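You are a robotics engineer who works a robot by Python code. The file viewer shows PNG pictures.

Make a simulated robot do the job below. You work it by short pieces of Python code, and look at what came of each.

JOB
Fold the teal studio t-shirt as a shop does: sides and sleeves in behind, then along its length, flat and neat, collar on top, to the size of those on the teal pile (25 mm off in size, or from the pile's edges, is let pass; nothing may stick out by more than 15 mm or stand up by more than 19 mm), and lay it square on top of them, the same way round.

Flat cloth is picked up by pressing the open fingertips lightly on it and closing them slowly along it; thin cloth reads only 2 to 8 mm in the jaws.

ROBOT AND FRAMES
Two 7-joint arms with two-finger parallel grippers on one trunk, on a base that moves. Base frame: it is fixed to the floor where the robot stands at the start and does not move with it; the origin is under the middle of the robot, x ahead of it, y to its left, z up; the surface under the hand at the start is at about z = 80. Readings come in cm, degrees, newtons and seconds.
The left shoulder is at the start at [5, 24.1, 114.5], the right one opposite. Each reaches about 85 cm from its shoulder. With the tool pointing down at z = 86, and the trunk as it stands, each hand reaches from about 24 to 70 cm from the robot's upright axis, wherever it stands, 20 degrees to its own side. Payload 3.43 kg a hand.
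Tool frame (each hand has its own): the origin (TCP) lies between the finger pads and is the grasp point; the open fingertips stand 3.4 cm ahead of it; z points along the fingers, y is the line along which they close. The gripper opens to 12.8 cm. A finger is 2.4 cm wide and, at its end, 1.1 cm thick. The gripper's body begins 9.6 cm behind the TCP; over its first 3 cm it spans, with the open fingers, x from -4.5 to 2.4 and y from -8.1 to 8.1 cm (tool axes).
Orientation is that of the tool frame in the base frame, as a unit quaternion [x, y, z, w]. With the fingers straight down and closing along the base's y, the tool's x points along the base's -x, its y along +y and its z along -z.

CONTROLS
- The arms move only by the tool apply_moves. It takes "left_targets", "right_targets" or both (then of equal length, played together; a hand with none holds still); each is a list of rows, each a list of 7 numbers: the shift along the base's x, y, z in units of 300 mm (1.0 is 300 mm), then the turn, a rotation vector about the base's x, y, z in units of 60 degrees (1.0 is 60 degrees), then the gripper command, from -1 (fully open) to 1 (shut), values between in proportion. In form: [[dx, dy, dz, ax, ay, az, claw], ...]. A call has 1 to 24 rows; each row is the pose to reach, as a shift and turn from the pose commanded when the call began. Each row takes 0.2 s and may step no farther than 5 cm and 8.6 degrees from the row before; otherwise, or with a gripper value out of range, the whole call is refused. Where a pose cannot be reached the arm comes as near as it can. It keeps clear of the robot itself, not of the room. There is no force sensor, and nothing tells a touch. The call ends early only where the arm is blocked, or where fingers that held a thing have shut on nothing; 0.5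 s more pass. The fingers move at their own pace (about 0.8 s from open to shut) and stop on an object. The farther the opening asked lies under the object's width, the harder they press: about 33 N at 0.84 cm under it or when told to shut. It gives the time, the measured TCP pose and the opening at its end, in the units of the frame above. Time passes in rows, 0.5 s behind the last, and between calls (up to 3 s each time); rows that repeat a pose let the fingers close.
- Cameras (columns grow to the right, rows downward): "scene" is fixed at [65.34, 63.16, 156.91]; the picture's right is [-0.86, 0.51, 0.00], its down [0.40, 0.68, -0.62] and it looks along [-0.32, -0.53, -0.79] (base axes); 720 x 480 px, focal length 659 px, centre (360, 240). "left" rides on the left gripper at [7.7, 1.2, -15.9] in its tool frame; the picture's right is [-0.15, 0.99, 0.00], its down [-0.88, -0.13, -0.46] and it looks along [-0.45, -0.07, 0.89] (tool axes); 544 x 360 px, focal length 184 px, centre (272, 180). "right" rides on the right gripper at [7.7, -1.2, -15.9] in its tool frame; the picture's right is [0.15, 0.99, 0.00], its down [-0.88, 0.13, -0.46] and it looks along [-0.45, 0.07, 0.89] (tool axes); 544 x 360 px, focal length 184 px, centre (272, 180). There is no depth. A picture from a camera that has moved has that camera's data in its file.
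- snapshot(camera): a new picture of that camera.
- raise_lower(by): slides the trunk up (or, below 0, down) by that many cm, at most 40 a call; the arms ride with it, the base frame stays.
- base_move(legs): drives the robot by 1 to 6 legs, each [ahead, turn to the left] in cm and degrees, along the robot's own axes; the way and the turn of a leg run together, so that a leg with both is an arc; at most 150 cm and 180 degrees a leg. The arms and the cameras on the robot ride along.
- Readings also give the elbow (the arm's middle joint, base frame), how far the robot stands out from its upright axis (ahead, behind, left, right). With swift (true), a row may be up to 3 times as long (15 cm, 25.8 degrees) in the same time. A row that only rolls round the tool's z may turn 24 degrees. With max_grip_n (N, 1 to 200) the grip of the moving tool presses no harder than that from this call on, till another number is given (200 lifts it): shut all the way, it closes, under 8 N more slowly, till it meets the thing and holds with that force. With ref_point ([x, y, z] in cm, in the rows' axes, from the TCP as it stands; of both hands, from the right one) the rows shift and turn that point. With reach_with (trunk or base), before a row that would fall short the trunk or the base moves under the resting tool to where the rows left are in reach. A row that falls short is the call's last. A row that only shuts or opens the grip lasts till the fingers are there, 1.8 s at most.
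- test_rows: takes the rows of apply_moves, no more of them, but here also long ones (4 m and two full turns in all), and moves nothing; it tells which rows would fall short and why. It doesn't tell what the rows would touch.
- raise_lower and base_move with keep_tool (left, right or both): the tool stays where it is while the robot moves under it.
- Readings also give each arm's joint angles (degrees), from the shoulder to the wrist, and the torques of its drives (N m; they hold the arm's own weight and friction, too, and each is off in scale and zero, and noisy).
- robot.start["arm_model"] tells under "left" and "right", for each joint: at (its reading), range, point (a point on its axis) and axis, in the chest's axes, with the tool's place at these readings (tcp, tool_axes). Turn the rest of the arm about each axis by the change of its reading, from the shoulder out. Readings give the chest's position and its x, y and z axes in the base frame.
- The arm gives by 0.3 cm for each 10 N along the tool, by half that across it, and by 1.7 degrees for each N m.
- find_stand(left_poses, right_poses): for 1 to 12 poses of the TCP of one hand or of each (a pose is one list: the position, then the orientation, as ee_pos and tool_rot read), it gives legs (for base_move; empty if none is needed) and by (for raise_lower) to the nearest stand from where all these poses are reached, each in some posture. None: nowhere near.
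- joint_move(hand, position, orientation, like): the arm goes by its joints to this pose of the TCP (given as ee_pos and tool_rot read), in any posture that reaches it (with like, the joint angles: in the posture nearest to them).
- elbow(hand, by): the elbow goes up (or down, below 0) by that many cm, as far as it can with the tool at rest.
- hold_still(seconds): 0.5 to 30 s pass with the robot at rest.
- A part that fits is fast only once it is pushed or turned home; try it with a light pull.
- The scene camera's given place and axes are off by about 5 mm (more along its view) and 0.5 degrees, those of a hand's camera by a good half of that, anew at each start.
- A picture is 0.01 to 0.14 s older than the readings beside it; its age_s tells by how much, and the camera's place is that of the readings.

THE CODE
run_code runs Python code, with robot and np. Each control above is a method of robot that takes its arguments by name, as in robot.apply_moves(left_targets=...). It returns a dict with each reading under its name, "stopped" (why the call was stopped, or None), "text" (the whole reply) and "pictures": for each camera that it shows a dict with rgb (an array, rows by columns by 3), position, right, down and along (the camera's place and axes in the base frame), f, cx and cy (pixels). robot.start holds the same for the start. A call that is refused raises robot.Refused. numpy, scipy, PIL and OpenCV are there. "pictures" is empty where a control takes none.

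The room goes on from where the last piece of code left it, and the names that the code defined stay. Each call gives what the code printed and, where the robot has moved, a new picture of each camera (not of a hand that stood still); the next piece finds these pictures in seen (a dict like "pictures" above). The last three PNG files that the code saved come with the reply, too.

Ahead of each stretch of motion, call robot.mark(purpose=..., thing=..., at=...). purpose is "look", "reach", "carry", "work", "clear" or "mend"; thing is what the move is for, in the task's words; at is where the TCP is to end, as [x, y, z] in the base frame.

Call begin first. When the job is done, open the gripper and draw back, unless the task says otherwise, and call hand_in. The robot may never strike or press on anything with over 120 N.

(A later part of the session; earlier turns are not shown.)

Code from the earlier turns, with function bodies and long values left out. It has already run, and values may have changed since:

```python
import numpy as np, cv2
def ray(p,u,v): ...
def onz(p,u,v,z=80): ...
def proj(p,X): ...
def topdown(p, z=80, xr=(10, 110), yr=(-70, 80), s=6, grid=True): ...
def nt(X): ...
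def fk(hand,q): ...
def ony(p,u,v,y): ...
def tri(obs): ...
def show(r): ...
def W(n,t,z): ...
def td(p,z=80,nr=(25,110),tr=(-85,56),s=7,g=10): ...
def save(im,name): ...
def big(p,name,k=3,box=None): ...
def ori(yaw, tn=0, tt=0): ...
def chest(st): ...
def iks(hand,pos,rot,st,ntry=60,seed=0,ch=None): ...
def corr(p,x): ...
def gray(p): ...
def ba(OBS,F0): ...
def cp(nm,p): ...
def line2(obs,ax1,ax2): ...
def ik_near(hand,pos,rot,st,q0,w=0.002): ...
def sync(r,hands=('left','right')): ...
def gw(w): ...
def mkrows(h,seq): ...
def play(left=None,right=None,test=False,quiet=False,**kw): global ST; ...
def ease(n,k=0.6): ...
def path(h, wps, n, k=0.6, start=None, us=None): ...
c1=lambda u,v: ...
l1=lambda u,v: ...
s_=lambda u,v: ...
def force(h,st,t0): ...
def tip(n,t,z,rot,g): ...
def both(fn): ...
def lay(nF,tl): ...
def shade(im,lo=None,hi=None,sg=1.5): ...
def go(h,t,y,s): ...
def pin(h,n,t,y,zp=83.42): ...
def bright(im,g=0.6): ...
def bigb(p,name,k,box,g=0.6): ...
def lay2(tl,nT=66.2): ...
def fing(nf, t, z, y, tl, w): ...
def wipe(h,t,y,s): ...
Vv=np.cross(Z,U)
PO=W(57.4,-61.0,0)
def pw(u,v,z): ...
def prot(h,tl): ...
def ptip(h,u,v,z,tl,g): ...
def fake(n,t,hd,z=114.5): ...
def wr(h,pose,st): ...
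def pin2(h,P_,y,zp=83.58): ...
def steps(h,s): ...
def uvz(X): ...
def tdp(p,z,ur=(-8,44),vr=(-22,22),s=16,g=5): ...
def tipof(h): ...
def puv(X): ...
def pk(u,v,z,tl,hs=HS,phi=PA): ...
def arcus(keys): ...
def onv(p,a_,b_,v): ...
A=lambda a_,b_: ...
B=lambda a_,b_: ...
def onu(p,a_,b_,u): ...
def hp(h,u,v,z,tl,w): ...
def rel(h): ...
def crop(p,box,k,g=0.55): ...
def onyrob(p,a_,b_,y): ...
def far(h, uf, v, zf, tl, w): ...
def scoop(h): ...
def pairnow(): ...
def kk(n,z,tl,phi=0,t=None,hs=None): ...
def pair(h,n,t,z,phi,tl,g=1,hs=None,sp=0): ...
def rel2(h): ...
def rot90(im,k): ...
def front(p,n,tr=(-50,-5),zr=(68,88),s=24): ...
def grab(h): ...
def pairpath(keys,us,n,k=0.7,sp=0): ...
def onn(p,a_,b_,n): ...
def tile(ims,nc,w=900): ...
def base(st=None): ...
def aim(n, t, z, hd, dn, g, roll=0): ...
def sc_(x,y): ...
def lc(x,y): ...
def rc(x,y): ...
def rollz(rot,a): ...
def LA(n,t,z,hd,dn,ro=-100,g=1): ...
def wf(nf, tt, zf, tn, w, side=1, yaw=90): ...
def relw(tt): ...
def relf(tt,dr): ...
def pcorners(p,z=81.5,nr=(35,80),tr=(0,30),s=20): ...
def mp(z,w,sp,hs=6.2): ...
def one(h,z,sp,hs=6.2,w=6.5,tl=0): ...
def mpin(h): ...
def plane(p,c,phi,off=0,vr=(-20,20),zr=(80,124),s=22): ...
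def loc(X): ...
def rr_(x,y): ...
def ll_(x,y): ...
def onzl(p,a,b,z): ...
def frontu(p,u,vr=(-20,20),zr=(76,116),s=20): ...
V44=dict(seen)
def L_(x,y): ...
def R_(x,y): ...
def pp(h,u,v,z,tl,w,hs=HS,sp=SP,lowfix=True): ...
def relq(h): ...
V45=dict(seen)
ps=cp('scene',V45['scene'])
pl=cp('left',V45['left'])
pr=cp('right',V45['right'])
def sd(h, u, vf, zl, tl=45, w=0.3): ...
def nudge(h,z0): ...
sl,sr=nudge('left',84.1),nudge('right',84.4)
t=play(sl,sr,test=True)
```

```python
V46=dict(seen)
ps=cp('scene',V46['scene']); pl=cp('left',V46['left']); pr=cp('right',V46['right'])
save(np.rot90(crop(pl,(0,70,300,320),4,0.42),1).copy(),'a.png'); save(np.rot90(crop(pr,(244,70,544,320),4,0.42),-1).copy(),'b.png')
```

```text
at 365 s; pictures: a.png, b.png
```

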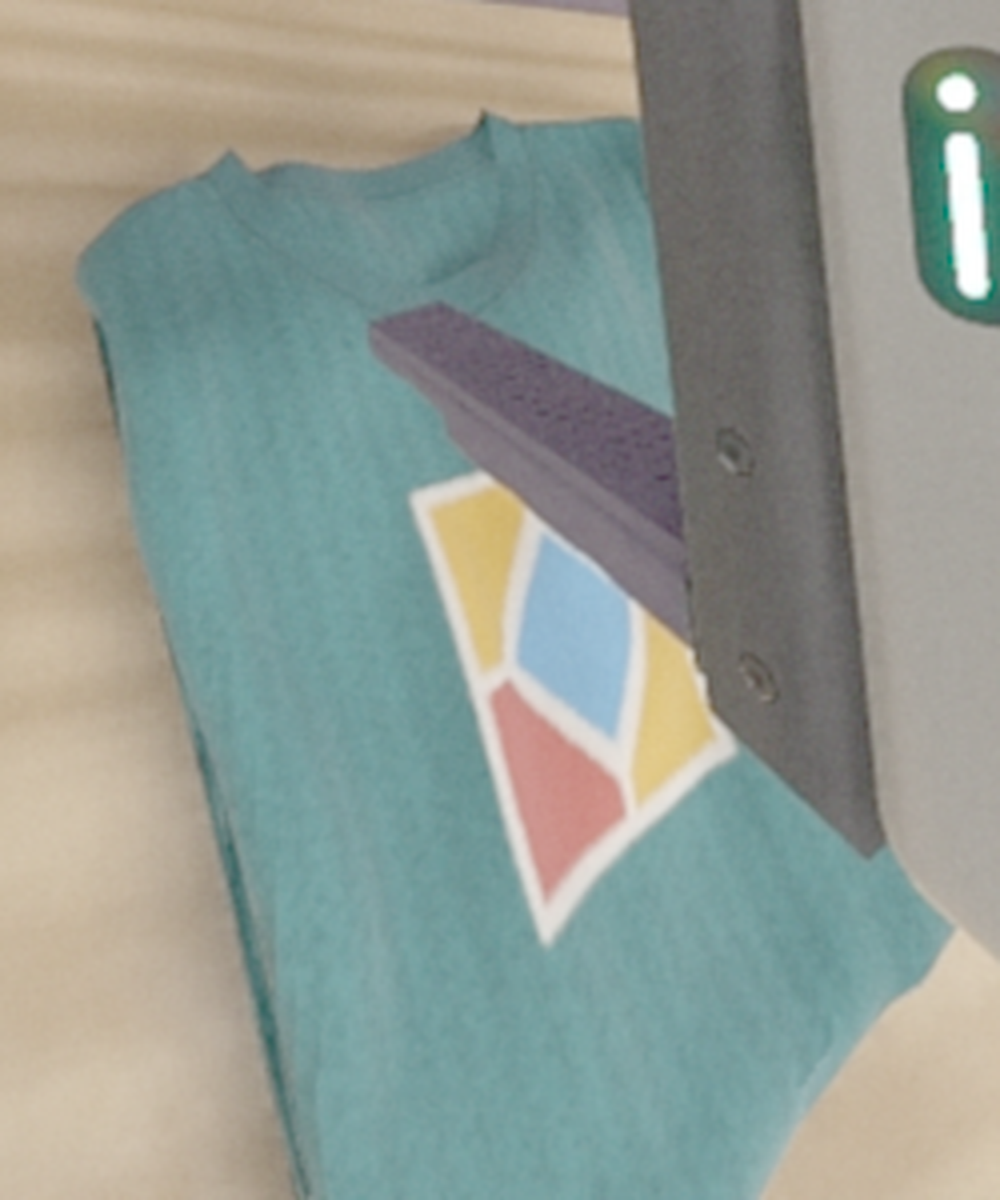

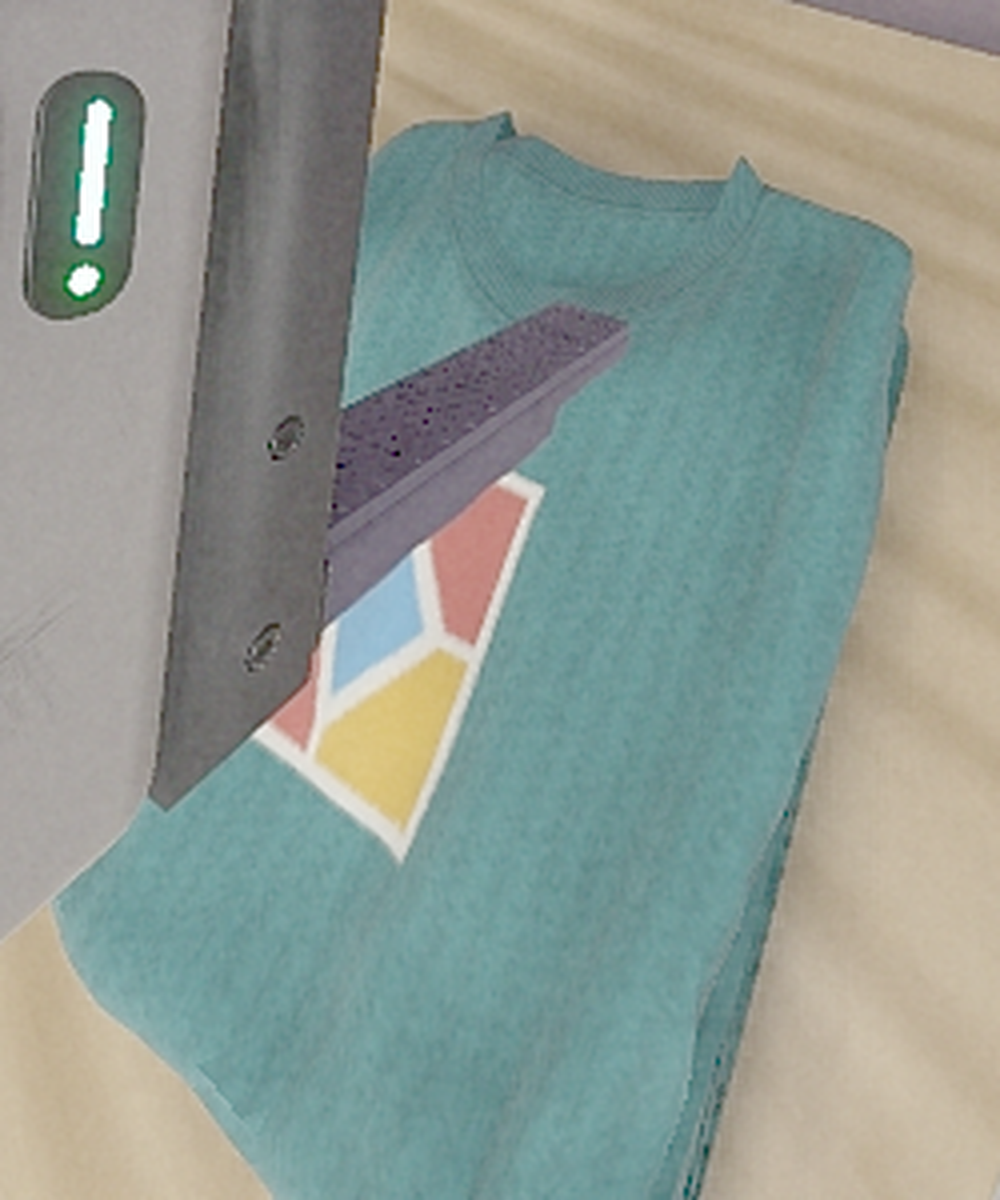

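```python
sl=path('left',[pp('left',4,0,95,78,0.3,7,lowfix=False)],11,k=0.7); sr=path('right',[pp('right',4,0,95,78,0.3,7,lowfix=False)],11,k=0.7)
print(steps('left',sl),steps('right',sr)); t=play(sl,sr,test=True)
if 'every row' in t:
    robot.mark(purpose='look',thing='teal studio t-shirt on the pile',at=sl[-1][0].tolist())
    r=play(sl,sr)
    S={c:cp(c,robot.snapshot(camera=c)['pictures'][c]) for c in ('scene','left','right')}
    save(np.rot90(crop(S['left'],(100,40,320,250),6,0.45),1).copy(),'a.png'); save(np.rot90(crop(S['right'],(224,40,444,250),6,0.45),-1).copy(),'b.png')
```

```text
(np.float64(2.82), np.float64(5.5)) (np.float64(2.82), np.float64(5.5))
every row is in reach
left err 0.04 0.2
right err 0.04 0.1
stopped None
t 368.8
robot x, y, heading [29.71, -47.4, 22.7]
stands out [57.0, 28.0, 30.0, 53.0]
chest position [29.71, -47.02, 114.5]
left nt [ 56.3 -53.9  95.7] w 0.22 elbow [ 43.5 -35.8 117.9] q [98.5, -3.5, -124.0, 113.7, 28.3, -112.9, 47.1]
right nt [ 59.8 -67.8  95.7] w 0.28 elbow [  30.4 -103.   107.3] q [70.8, 51.2, -99.8, 128.5, -17.8, -60.4, 7.2]
at 369 s; pictures: scene, right, left, a.png, b.png
```

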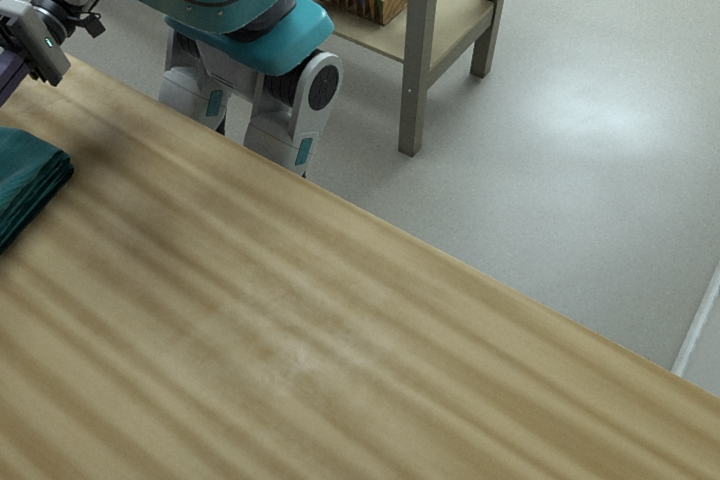

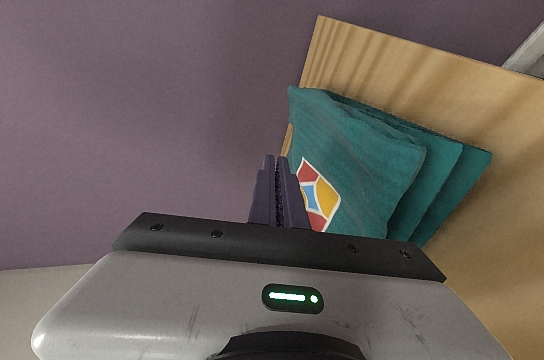

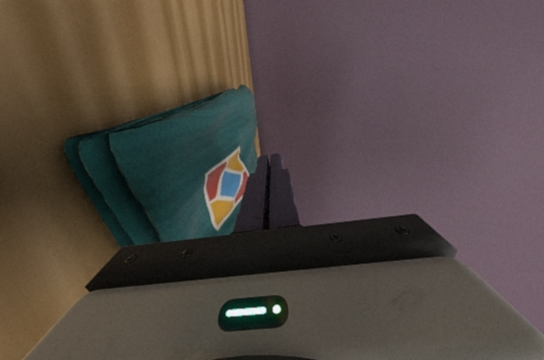

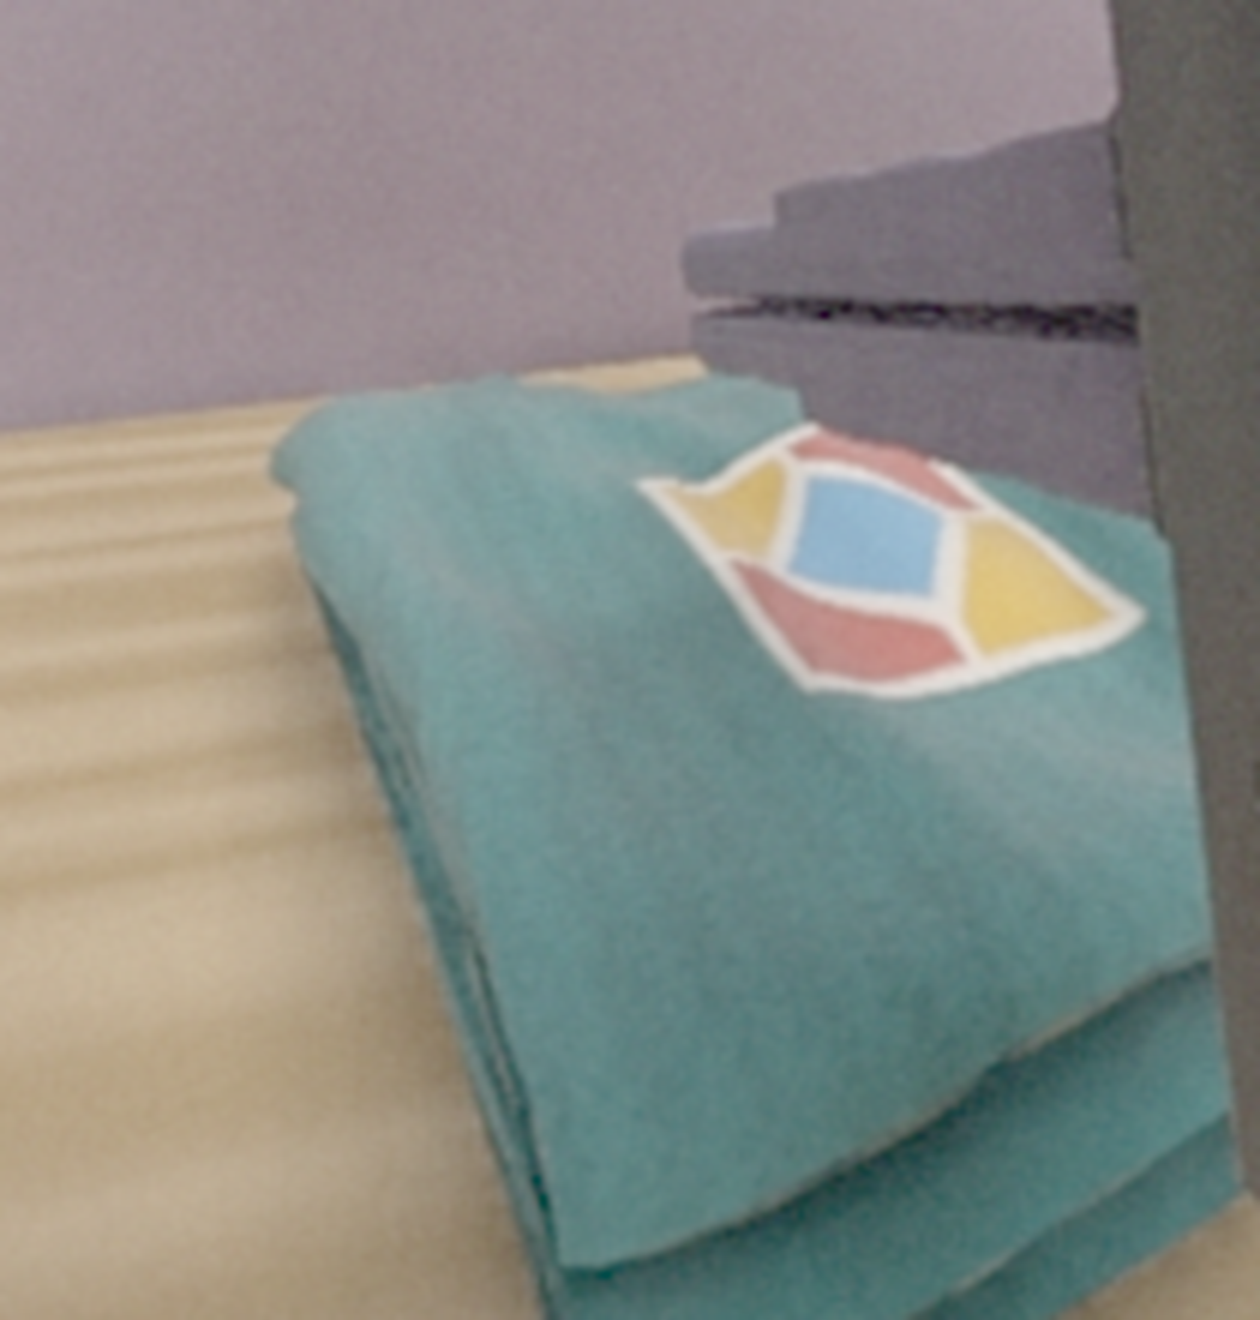

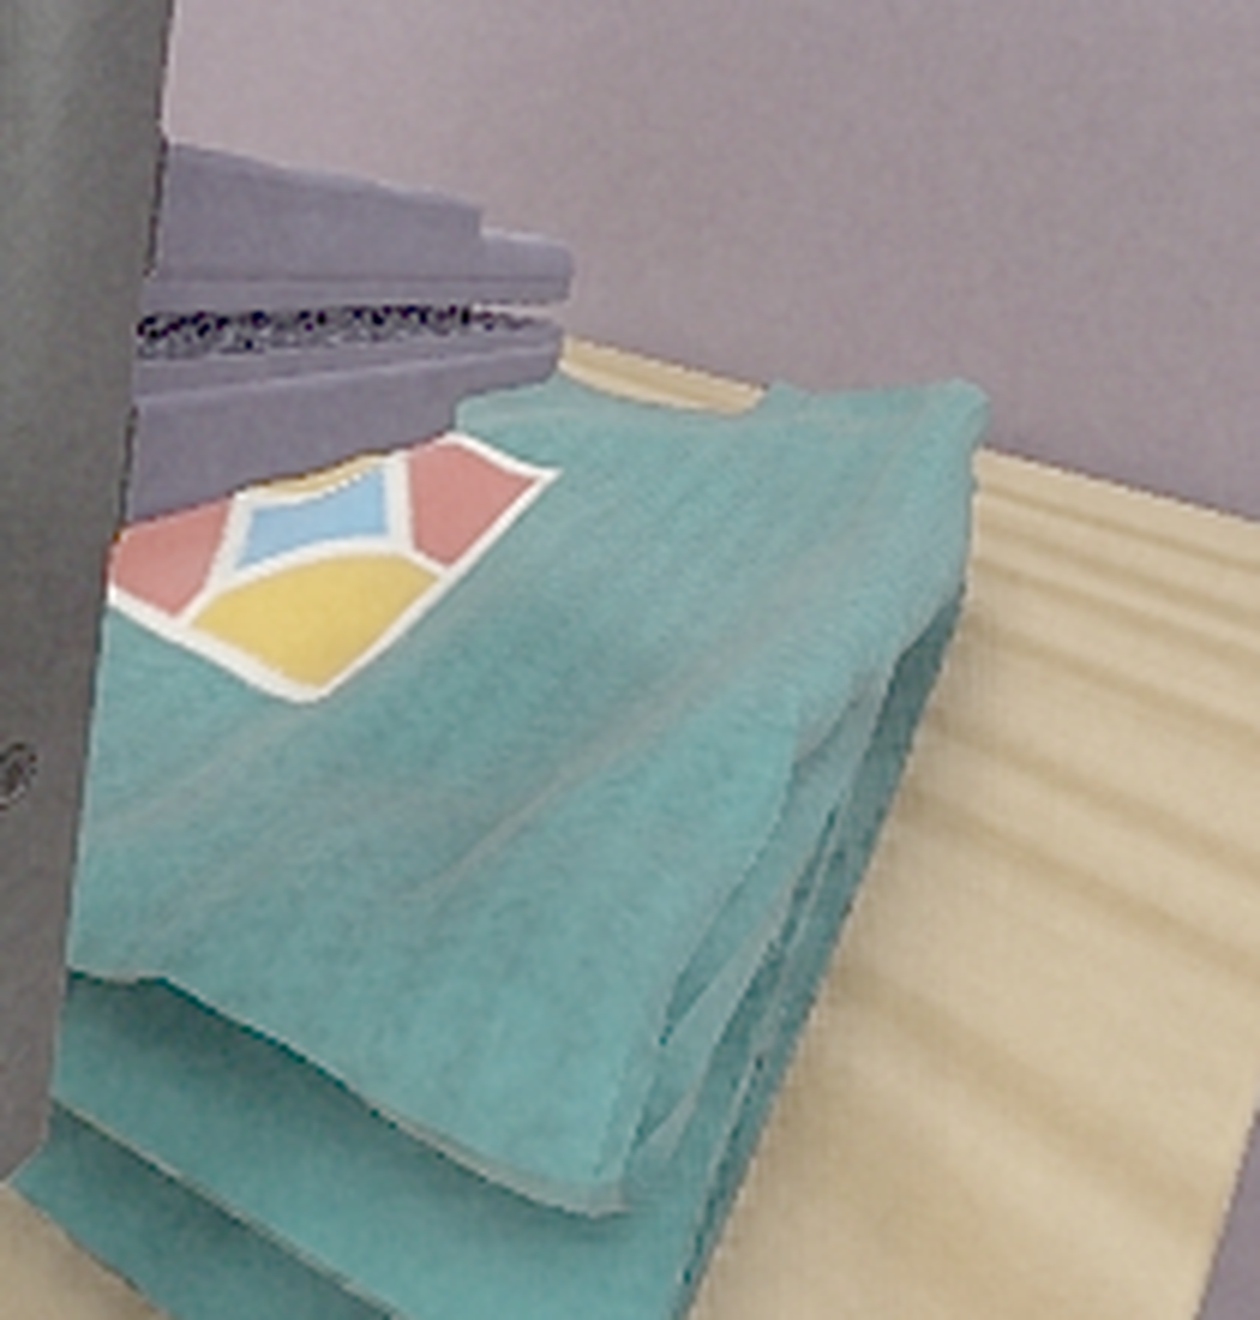

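```python
V47=dict(seen)
ql=cp('left',V47['left']); qr=cp('right',V47['right']); pl=cp('left',V46['left']); pr=cp('right',V46['right']); ps=cp('scene',V47['scene'])
def QL(x,y): return (ql,100+(1319-y)/6,40+x/6)
def QR(x,y): return (qr,224+y/6,40+(1259-x)/6)
def PL(x,y): return (pl,(1199-y)/4,70+x/4)
def PR(x,y): return (pr,244+y/4,70+(999-x)/4)
for nm,obs in {'R shoulder top':[QR(955,380),PR(885,232)],'R shoulder out':[QR(988,405),PR(912,255)],'R collar tip':[QR(775,385),PR(742,157),PL(485,112)],
 'L shoulder hump':[QL(340,397),PL(135,205)],'L collar tip':[QL(495,378),PL(230,150),PR(508,112)],
 'print far L':[QL(640,485),PL(412,494)],'print far R':[QR(560,470),PR(543,488)],'print near L':[QL(805,688),PL(547,946)],'print near R':[QR(315,700),PR(401,860),QL(1145,615),PL(737,748)],
 'print mid L':[QL(722,558),PL(482,688)],'print mid R':[QR(450,583),PR(476,657)],'print near mid':[QL(980,672),PL(636,826),QR(178,628),PR(308,762)],'diamond far':[QL(800,465),QR(398,465)],
 'L fold corner':[QL(565,1268),(ps,63,151)]}.items():
    X,e=tri(obs); print(nm,puv(X),np.round(np.abs(e).max(),1))
save(np.hstack([frontu(ql,27,(-20,20),(80,92),22),frontu(qr,27,(-20,20),(80,92),22)]),'a.png')
p0=cp('scene',robot.start['pictures']['scene'])
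save(np.hstack([tdp(p0,82.0,(-10,20),(0,22),30,2),tdp(ps,82.0,(-10,20),(0,22),30,2)]),'b.png')
```

```text
R shoulder top [ 27.68 -13.09  87.75] 0.7
R shoulder out [ 27.25 -14.18  87.18] 0.2
R collar tip [31.11 -6.3  85.46] 1.0
L shoulder hump [29.35 11.79 86.52] 0.8
L collar tip [31.24  6.62 85.74] 4.7
print far L [15.48  5.22 86.53] 0.0
print far R [14.8  -3.51 86.66] 0.0
print near L [ 3.52  6.26 86.86] 0.4
print near R [ 3.27 -3.11 85.43] 2.5
print mid L [ 9.43  5.37 86.85] 0.1
print mid R [ 8.97 -2.97 85.42] 0.2
print near mid [ 3.65  1.62 85.38] 0.8
diamond far [12.94  1.08 86.73] 1.7
L fold corner [-3.12 13.59 85.05] 2.0
at 369 s; pictures: a.png, b.png
```

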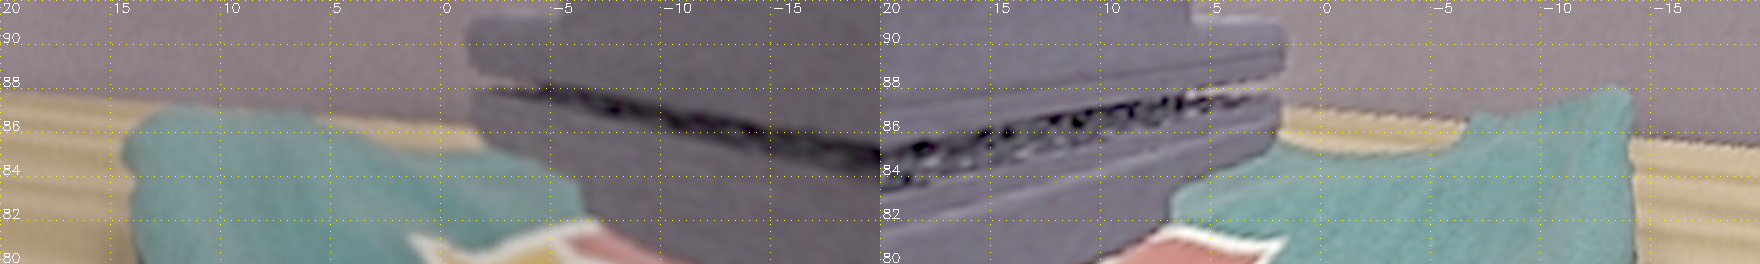

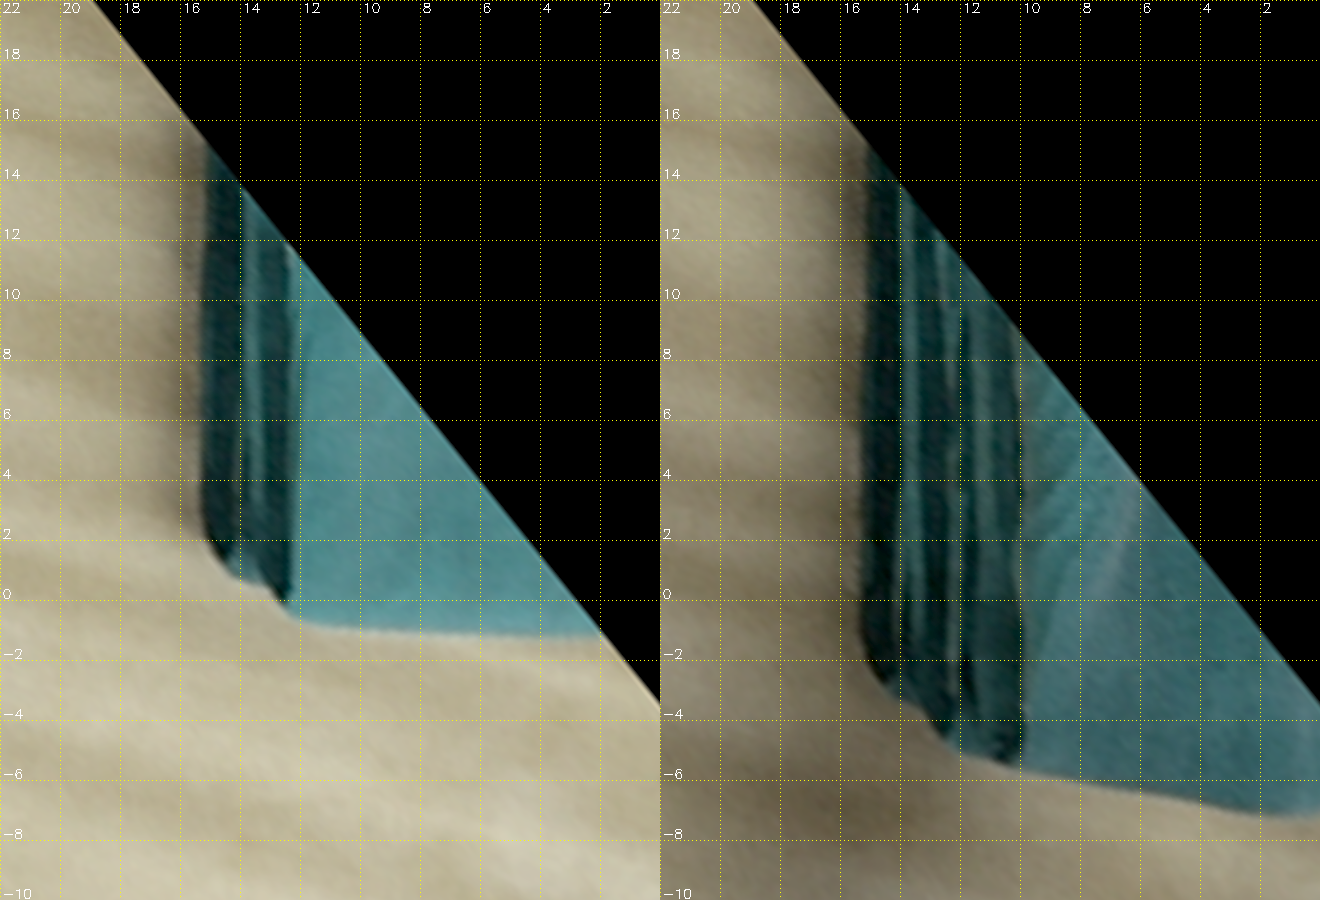

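```python
ol=cp('left',V44['left']); orr=cp('right',V44['right'])
def atv(p,a,b,v):
    o,d=ray(p,a,b); k=(v-(o-PO)@Vv)/(d@Vv); return puv(o+k*d)
print('left plateau from the right low camera')
for xy in [(350,88),(290,97),(230,115),(170,138),(110,162),(55,180)]:
    print(xy,[atv(orr,*R_(*xy),v).tolist() for v in (6,9,12)])
print('right side from the left low camera')
for xy in [(815,100),(870,145),(930,178),(990,200),(1050,225)]:
    print(xy,[atv(ol,*L_(*xy),v).tolist() for v in (-9,-11,-13)])
print('scene skyline'); 
for xy in [(5,127),(18,128),(26,131),(40,141),(55,148)]:
    print(xy,[puv(onz(ps,*xy,z)).tolist() for z in (85,86)])
print('fold end, right low'); 
for xy in [(70,968),(160,978),(350,1085),(590,1190)]:
    print(xy,[puv(onz(qr,*QR(*xy)[1:],z)).tolist() for z in (85,86)])
print('fold end, left low'); 
for xy in [(700,1240),(900,1130),(1000,1060),(1200,950)]:
    print(xy,[puv(onz(ql,*QL(*xy)[1:],z)).tolist() for z in (85,86)])
```

```text
left plateau from the right low camera
(350, 88) [[19.25, 6.0, 88.12], [24.6, 9.0, 86.93], [29.95, 12.0, 85.74]]
(290, 97) [[15.01, 6.0, 88.78], [19.75, 9.0, 87.68], [24.49, 12.0, 86.58]]
(230, 115) [[11.34, 6.0, 89.07], [15.55, 9.0, 88.01], [19.76, 12.0, 86.96]]
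(170, 138) [[8.14, 6.0, 89.18], [11.89, 9.0, 88.14], [15.64, 12.0, 87.11]]
(110, 162) [[5.34, 6.0, 89.26], [8.69, 9.0, 88.23], [12.04, 12.0, 87.2]]
(55, 180) [[3.11, 6.0, 89.41], [6.13, 9.0, 88.41], [9.15, 12.0, 87.4]]
right side from the left low camera
(815, 100) [[19.13, -9.0, 89.07], [22.18, -11.0, 88.48], [25.22, -13.0, 87.9]]
(870, 145) [[15.22, -9.0, 88.31], [17.93, -11.0, 87.66], [20.65, -13.0, 87.01]]
(930, 178) [[11.6, -9.0, 88.09], [14.01, -11.0, 87.42], [16.43, -13.0, 86.75]]
(990, 200) [[8.52, -9.0, 88.21], [10.68, -11.0, 87.55], [12.84, -13.0, 86.89]]
(1050, 225) [[5.78, -9.0, 88.23], [7.71, -11.0, 87.57], [9.64, -13.0, 86.92]]
scene skyline
(5, 127) [[-4.47, 1.84, 85.0], [-3.72, 2.95, 86.0]]
(18, 128) [[-5.0, 3.91, 85.0], [-4.24, 4.99, 86.0]]
(26, 131) [[-4.87, 5.53, 85.0], [-4.12, 6.59, 86.0]]
(40, 141) [[-3.77, 9.01, 85.0], [-3.03, 10.02, 86.0]]
(55, 148) [[-3.29, 12.14, 85.0], [-2.56, 13.11, 86.0]]
fold end, right low
(70, 968) [[-4.57, -3.64, 85.0], [-5.22, -4.45, 86.0]]
(160, 978) [[-3.94, -5.01, 85.0], [-4.63, -5.72, 86.0]]
(350, 1085) [[-3.82, -8.63, 85.0], [-4.51, -9.1, 86.0]]
(590, 1190) [[-3.34, -12.16, 85.0], [-4.07, -12.41, 86.0]]
fold end, left low
(700, 1240) [[-3.6, 11.92, 85.0], [-4.27, 12.16, 86.0]]
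(900, 1130) [[-3.78, 8.97, 85.0], [-4.44, 9.41, 86.0]]
(1000, 1060) [[-3.7, 7.13, 85.0], [-4.36, 7.69, 86.0]]
(1200, 950) [[-3.92, 3.12, 85.0], [-4.57, 3.94, 86.0]]
at 369 s; pictures: none, as the robot has not moved
```

```python
def pt_(h,u,v,zl,tl,w=0.3):
    a=np.radians(tl); d=1.1+w/2
    return hp(h,u+d*np.sin(a)*0.8,v,zl+d*np.sin(a),tl,w)
def pats(h,st,zb=84.65):
    s=[]
    for i,(u,v,tl,dr) in enumerate(st):
        vi=v-np.sign(v)*dr; nx=st[i+1] if i+1<len(st) else (u,vi,tl,0); f=0.25
        s+=[pt_(h,u,v,88.3,tl),pt_(h,u,v,86.5,tl),pt_(h,u,v,85.1,tl),pt_(h,u,v,zb,tl),pt_(h,u,vi,zb,tl),pt_(h,u,vi,86.0,tl),pt_(h,u+f*(nx[0]-u),vi+f*(nx[1]-vi),88.1,tl+f*(nx[2]-tl))]
    return s
SL=[(21,12.4,18,0.7),(17,8.2,10,0),(15.5,12.3,6,0.5),(11,7.8,0,0),(9,12.2,0,0.1),(4.5,7.8,0,0)]
SR=[(26.3,-12.9,40,1.0),(21.3,-12.8,31,0.8),(16.3,-12.5,21,0.6),(11.3,-12.0,11,0.3),(6.3,-11.5,2,0),(1.8,-11,0,0)]
PL_,PR_=pats('left',SL),pats('right',SR)
al=path('left',[pt_('left',16,11,94,36),pt_('left',21,12.4,90,19)],11,k=0.5); ar=path('right',[pt_('right',20,-11.5,94,52),pt_('right',26.3,-12.9,90,40.5)],11,k=0.5)
print(steps('left',al+PL_),steps('right',ar+PR_))
play(al[3::4]+PL_[0::7][:1]+[x for i in range(6) for x in (PL_[7*i],PL_[7*i+4])],ar[3::4]+PR_[0::7][:1]+[x for i in range(6) for x in (PR_[7*i],PR_[7*i+4])],test=True)
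```

```text
(np.float64(4.67), np.float64(6.9)) (np.float64(3.59), np.float64(7.5))
every row is in reach
at 369 s; pictures: scene
```

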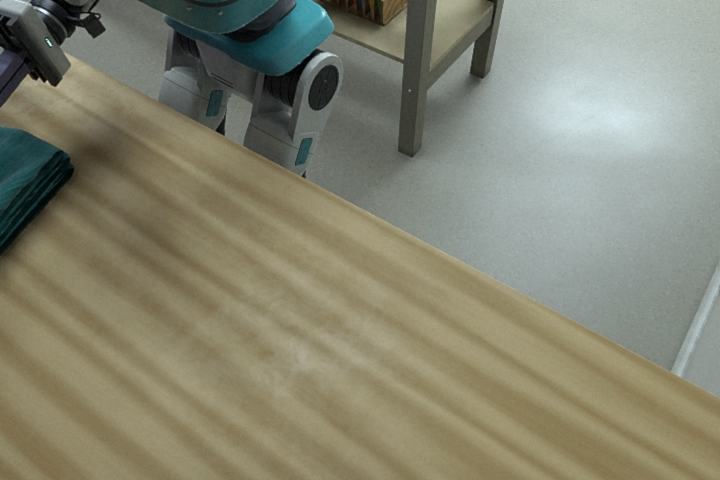

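```python
robot.mark(purpose='work',thing='side folds of the teal studio t-shirt',at=PR_[4][0].tolist())
r=play(al+PL_[:8],ar+PR_[:8])
S={c:cp(c,robot.snapshot(camera=c)['pictures'][c]) for c in ('scene','left','right')}
save(np.hstack([tdp(S[c],85.5,(-10,36),(-20,20),22) for c in ('left','right')]),'a.png'); print(puv(S['left']['position']),puv(S['right']['position']))
```

```text
left err 0.07 0.2
right err 0.06 0.3
stopped None
t 373.2
robot x, y, heading [29.71, -47.39, 22.8]
stands out [76.0, 28.0, 32.0, 36.0]
chest position [29.71, -46.98, 114.75]
left nt [ 71.5 -49.   91.8] w 0.22 elbow [ 44.1 -31.2 116.5] q [93.7, 5.5, -98.3, 46.7, 89.7, -81.2, -32.8]
right nt [ 80.  -68.6  91.9] w 0.28 elbow [ 41.8 -85.9 115.1] q [91.2, 13.8, -99.5, 48.7, 85.1, -54.7, -66.7]
[ 15.15  15.92 107.43] [ 12.83 -20.52 106.37]
at 373 s; pictures: scene, right, left, a.png
```

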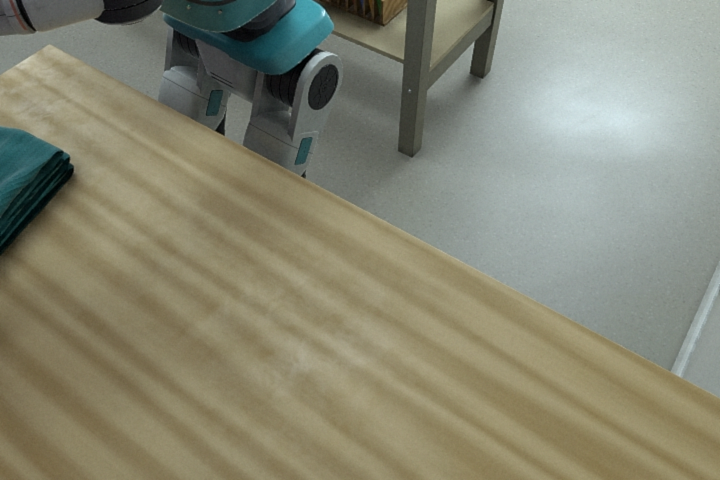

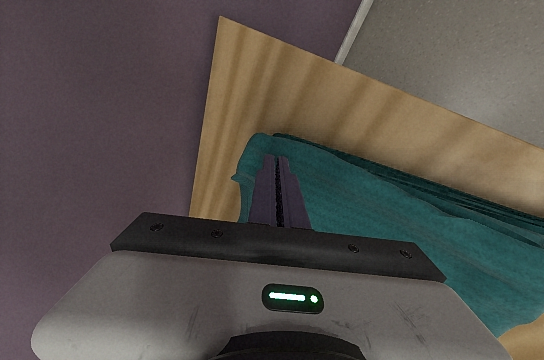

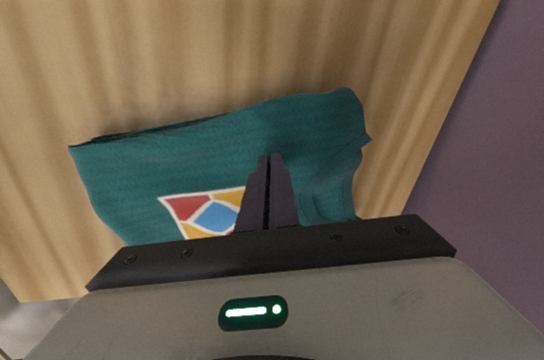

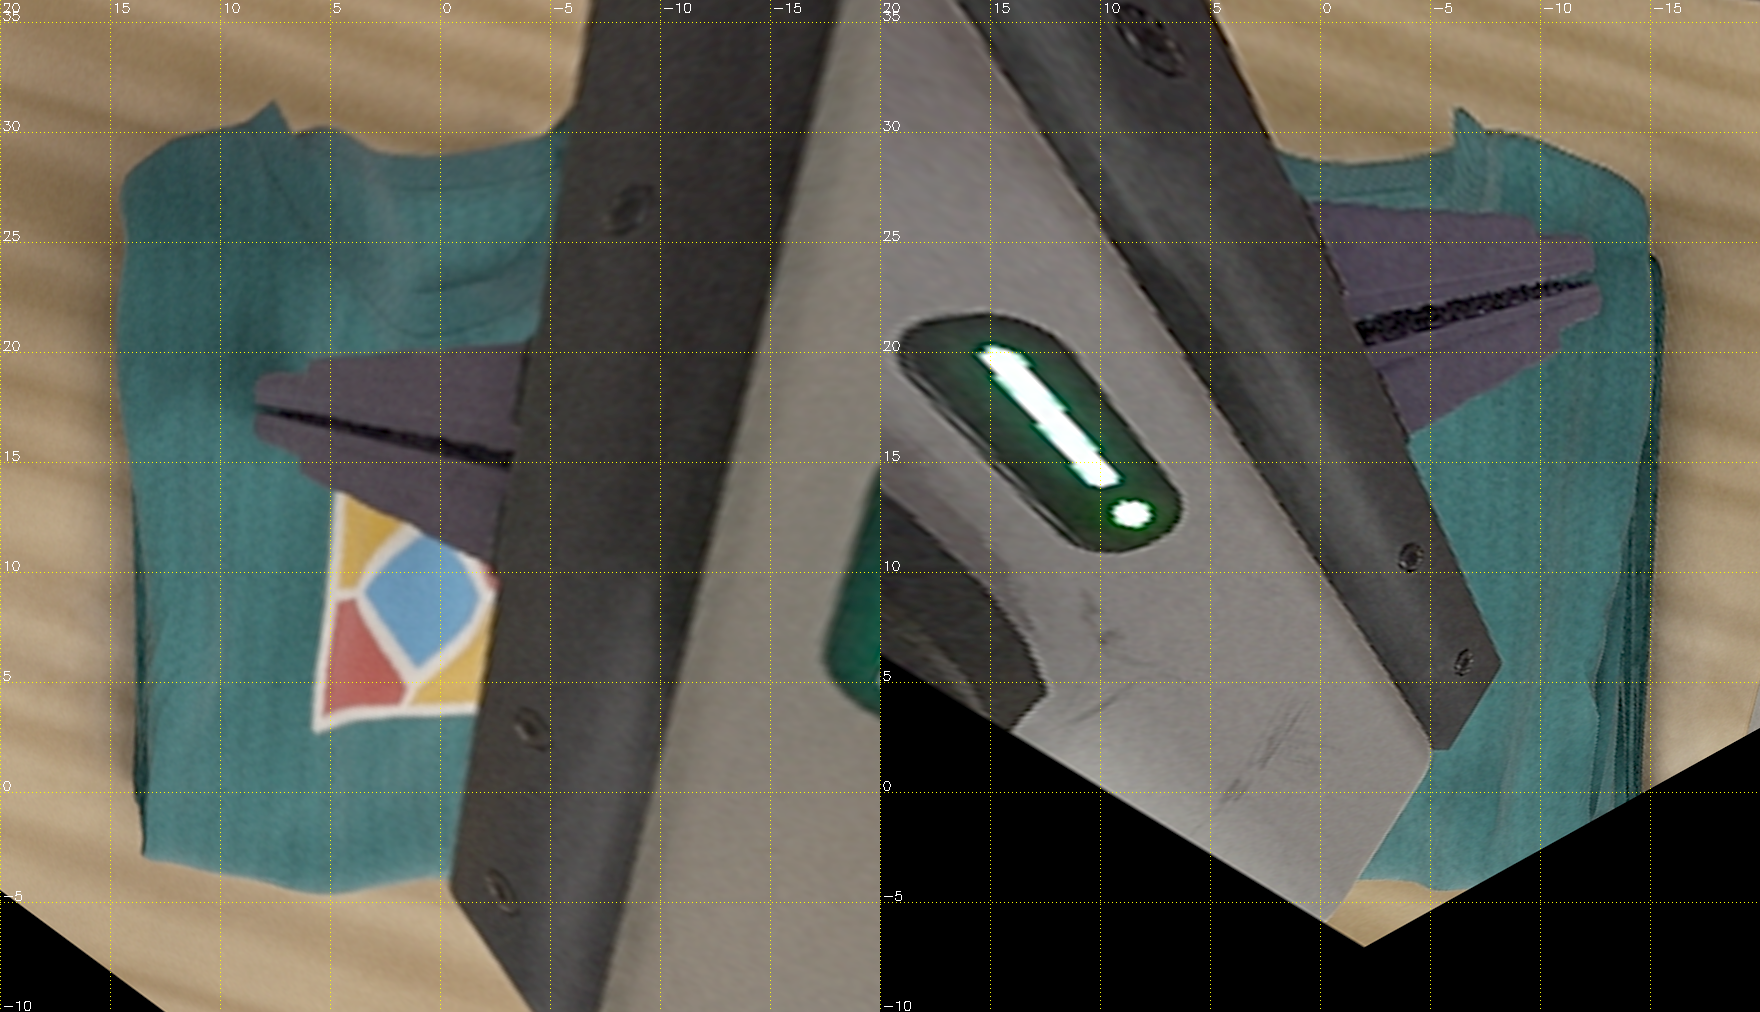

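```python
SL=[(17,8.2,10,0.3),(15.5,12.3,6,0.8),(11,7.8,0,0.2),(9,12.2,0,0.4),(4.5,7.8,0,0)]
SR=[(21.3,-12.8,31,1.1),(16.3,-12.5,21,0.9),(11.3,-12.0,11,0.5),(6.3,-11.5,2,0),(1.8,-11,0,0)]
PL_,PR_=pats('left',SL)[1:],pats('right',SR)[1:]
bl=path('left',[pp('left',1,0,94,40,0.3,7.5,lowfix=False),pp('left',2,0,96,76,0.3,7,lowfix=False)],12,k=0.4,start=PL_[-1],us=[0,0.53,1])
br=path('right',[pp('right',1,0,94,40,0.3,8,lowfix=False),pp('right',2,0,96,76,0.3,7,lowfix=False)],12,k=0.4,start=PR_[-1],us=[0,0.53,1])
L_all,R_all=PL_+bl,PR_+br
print(len(L_all),steps('left',L_all),steps('right',R_all))
t=play(L_all[1::2],R_all[1::2],test=True)
if 'every row' in t:
    robot.mark(purpose='work',thing='side folds of the teal studio t-shirt',at=PR_[-3][0].tolist())
    r=play(L_all[:21],R_all[:21],quiet=True)
    if not r['stopped']: r=play(L_all[21:34],R_all[21:34],quiet=True)
    if not r['stopped']:
        robot.mark(purpose='clear',thing='teal studio t-shirt',at=R_all[-1][0].tolist())
        r=play(L_all[34:],R_all[34:])
    S={c:cp(c,robot.snapshot(camera=c)['pictures'][c]) for c in ('scene','left','right')}
    save(np.rot90(crop(S['left'],(80,40,300,250),6,0.45),1).copy(),'a.png'); save(np.rot90(crop(S['right'],(244,40,464,250),6,0.45),-1).copy(),'b.png')
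```

```text
46 (np.float64(4.52), np.float64(7.8)) (np.float64(3.52), np.float64(7.8))
every row is in reach
left err 0.07 0.4
right err 0.02 0.4
stopped None
t 383.9
robot x, y, heading [29.71, -47.4, 22.7]
stands out [55.0, 28.0, 30.0, 54.0]
chest position [29.71, -47.02, 114.58]
left nt [ 54.5 -54.4  96.9] w 0.22 elbow [ 42.3 -38.4 122.1] q [106.5, -8.5, -125.5, 116.7, 39.4, -110.2, 54.5]
right nt [ 57.9 -68.3  96.8] w 0.28 elbow [  30.4 -103.6  110. ] q [78.3, 52.9, -105.7, 133.8, -13.0, -63.5, 8.1]
at 384 s; pictures: scene, right, left, a.png, b.png
```

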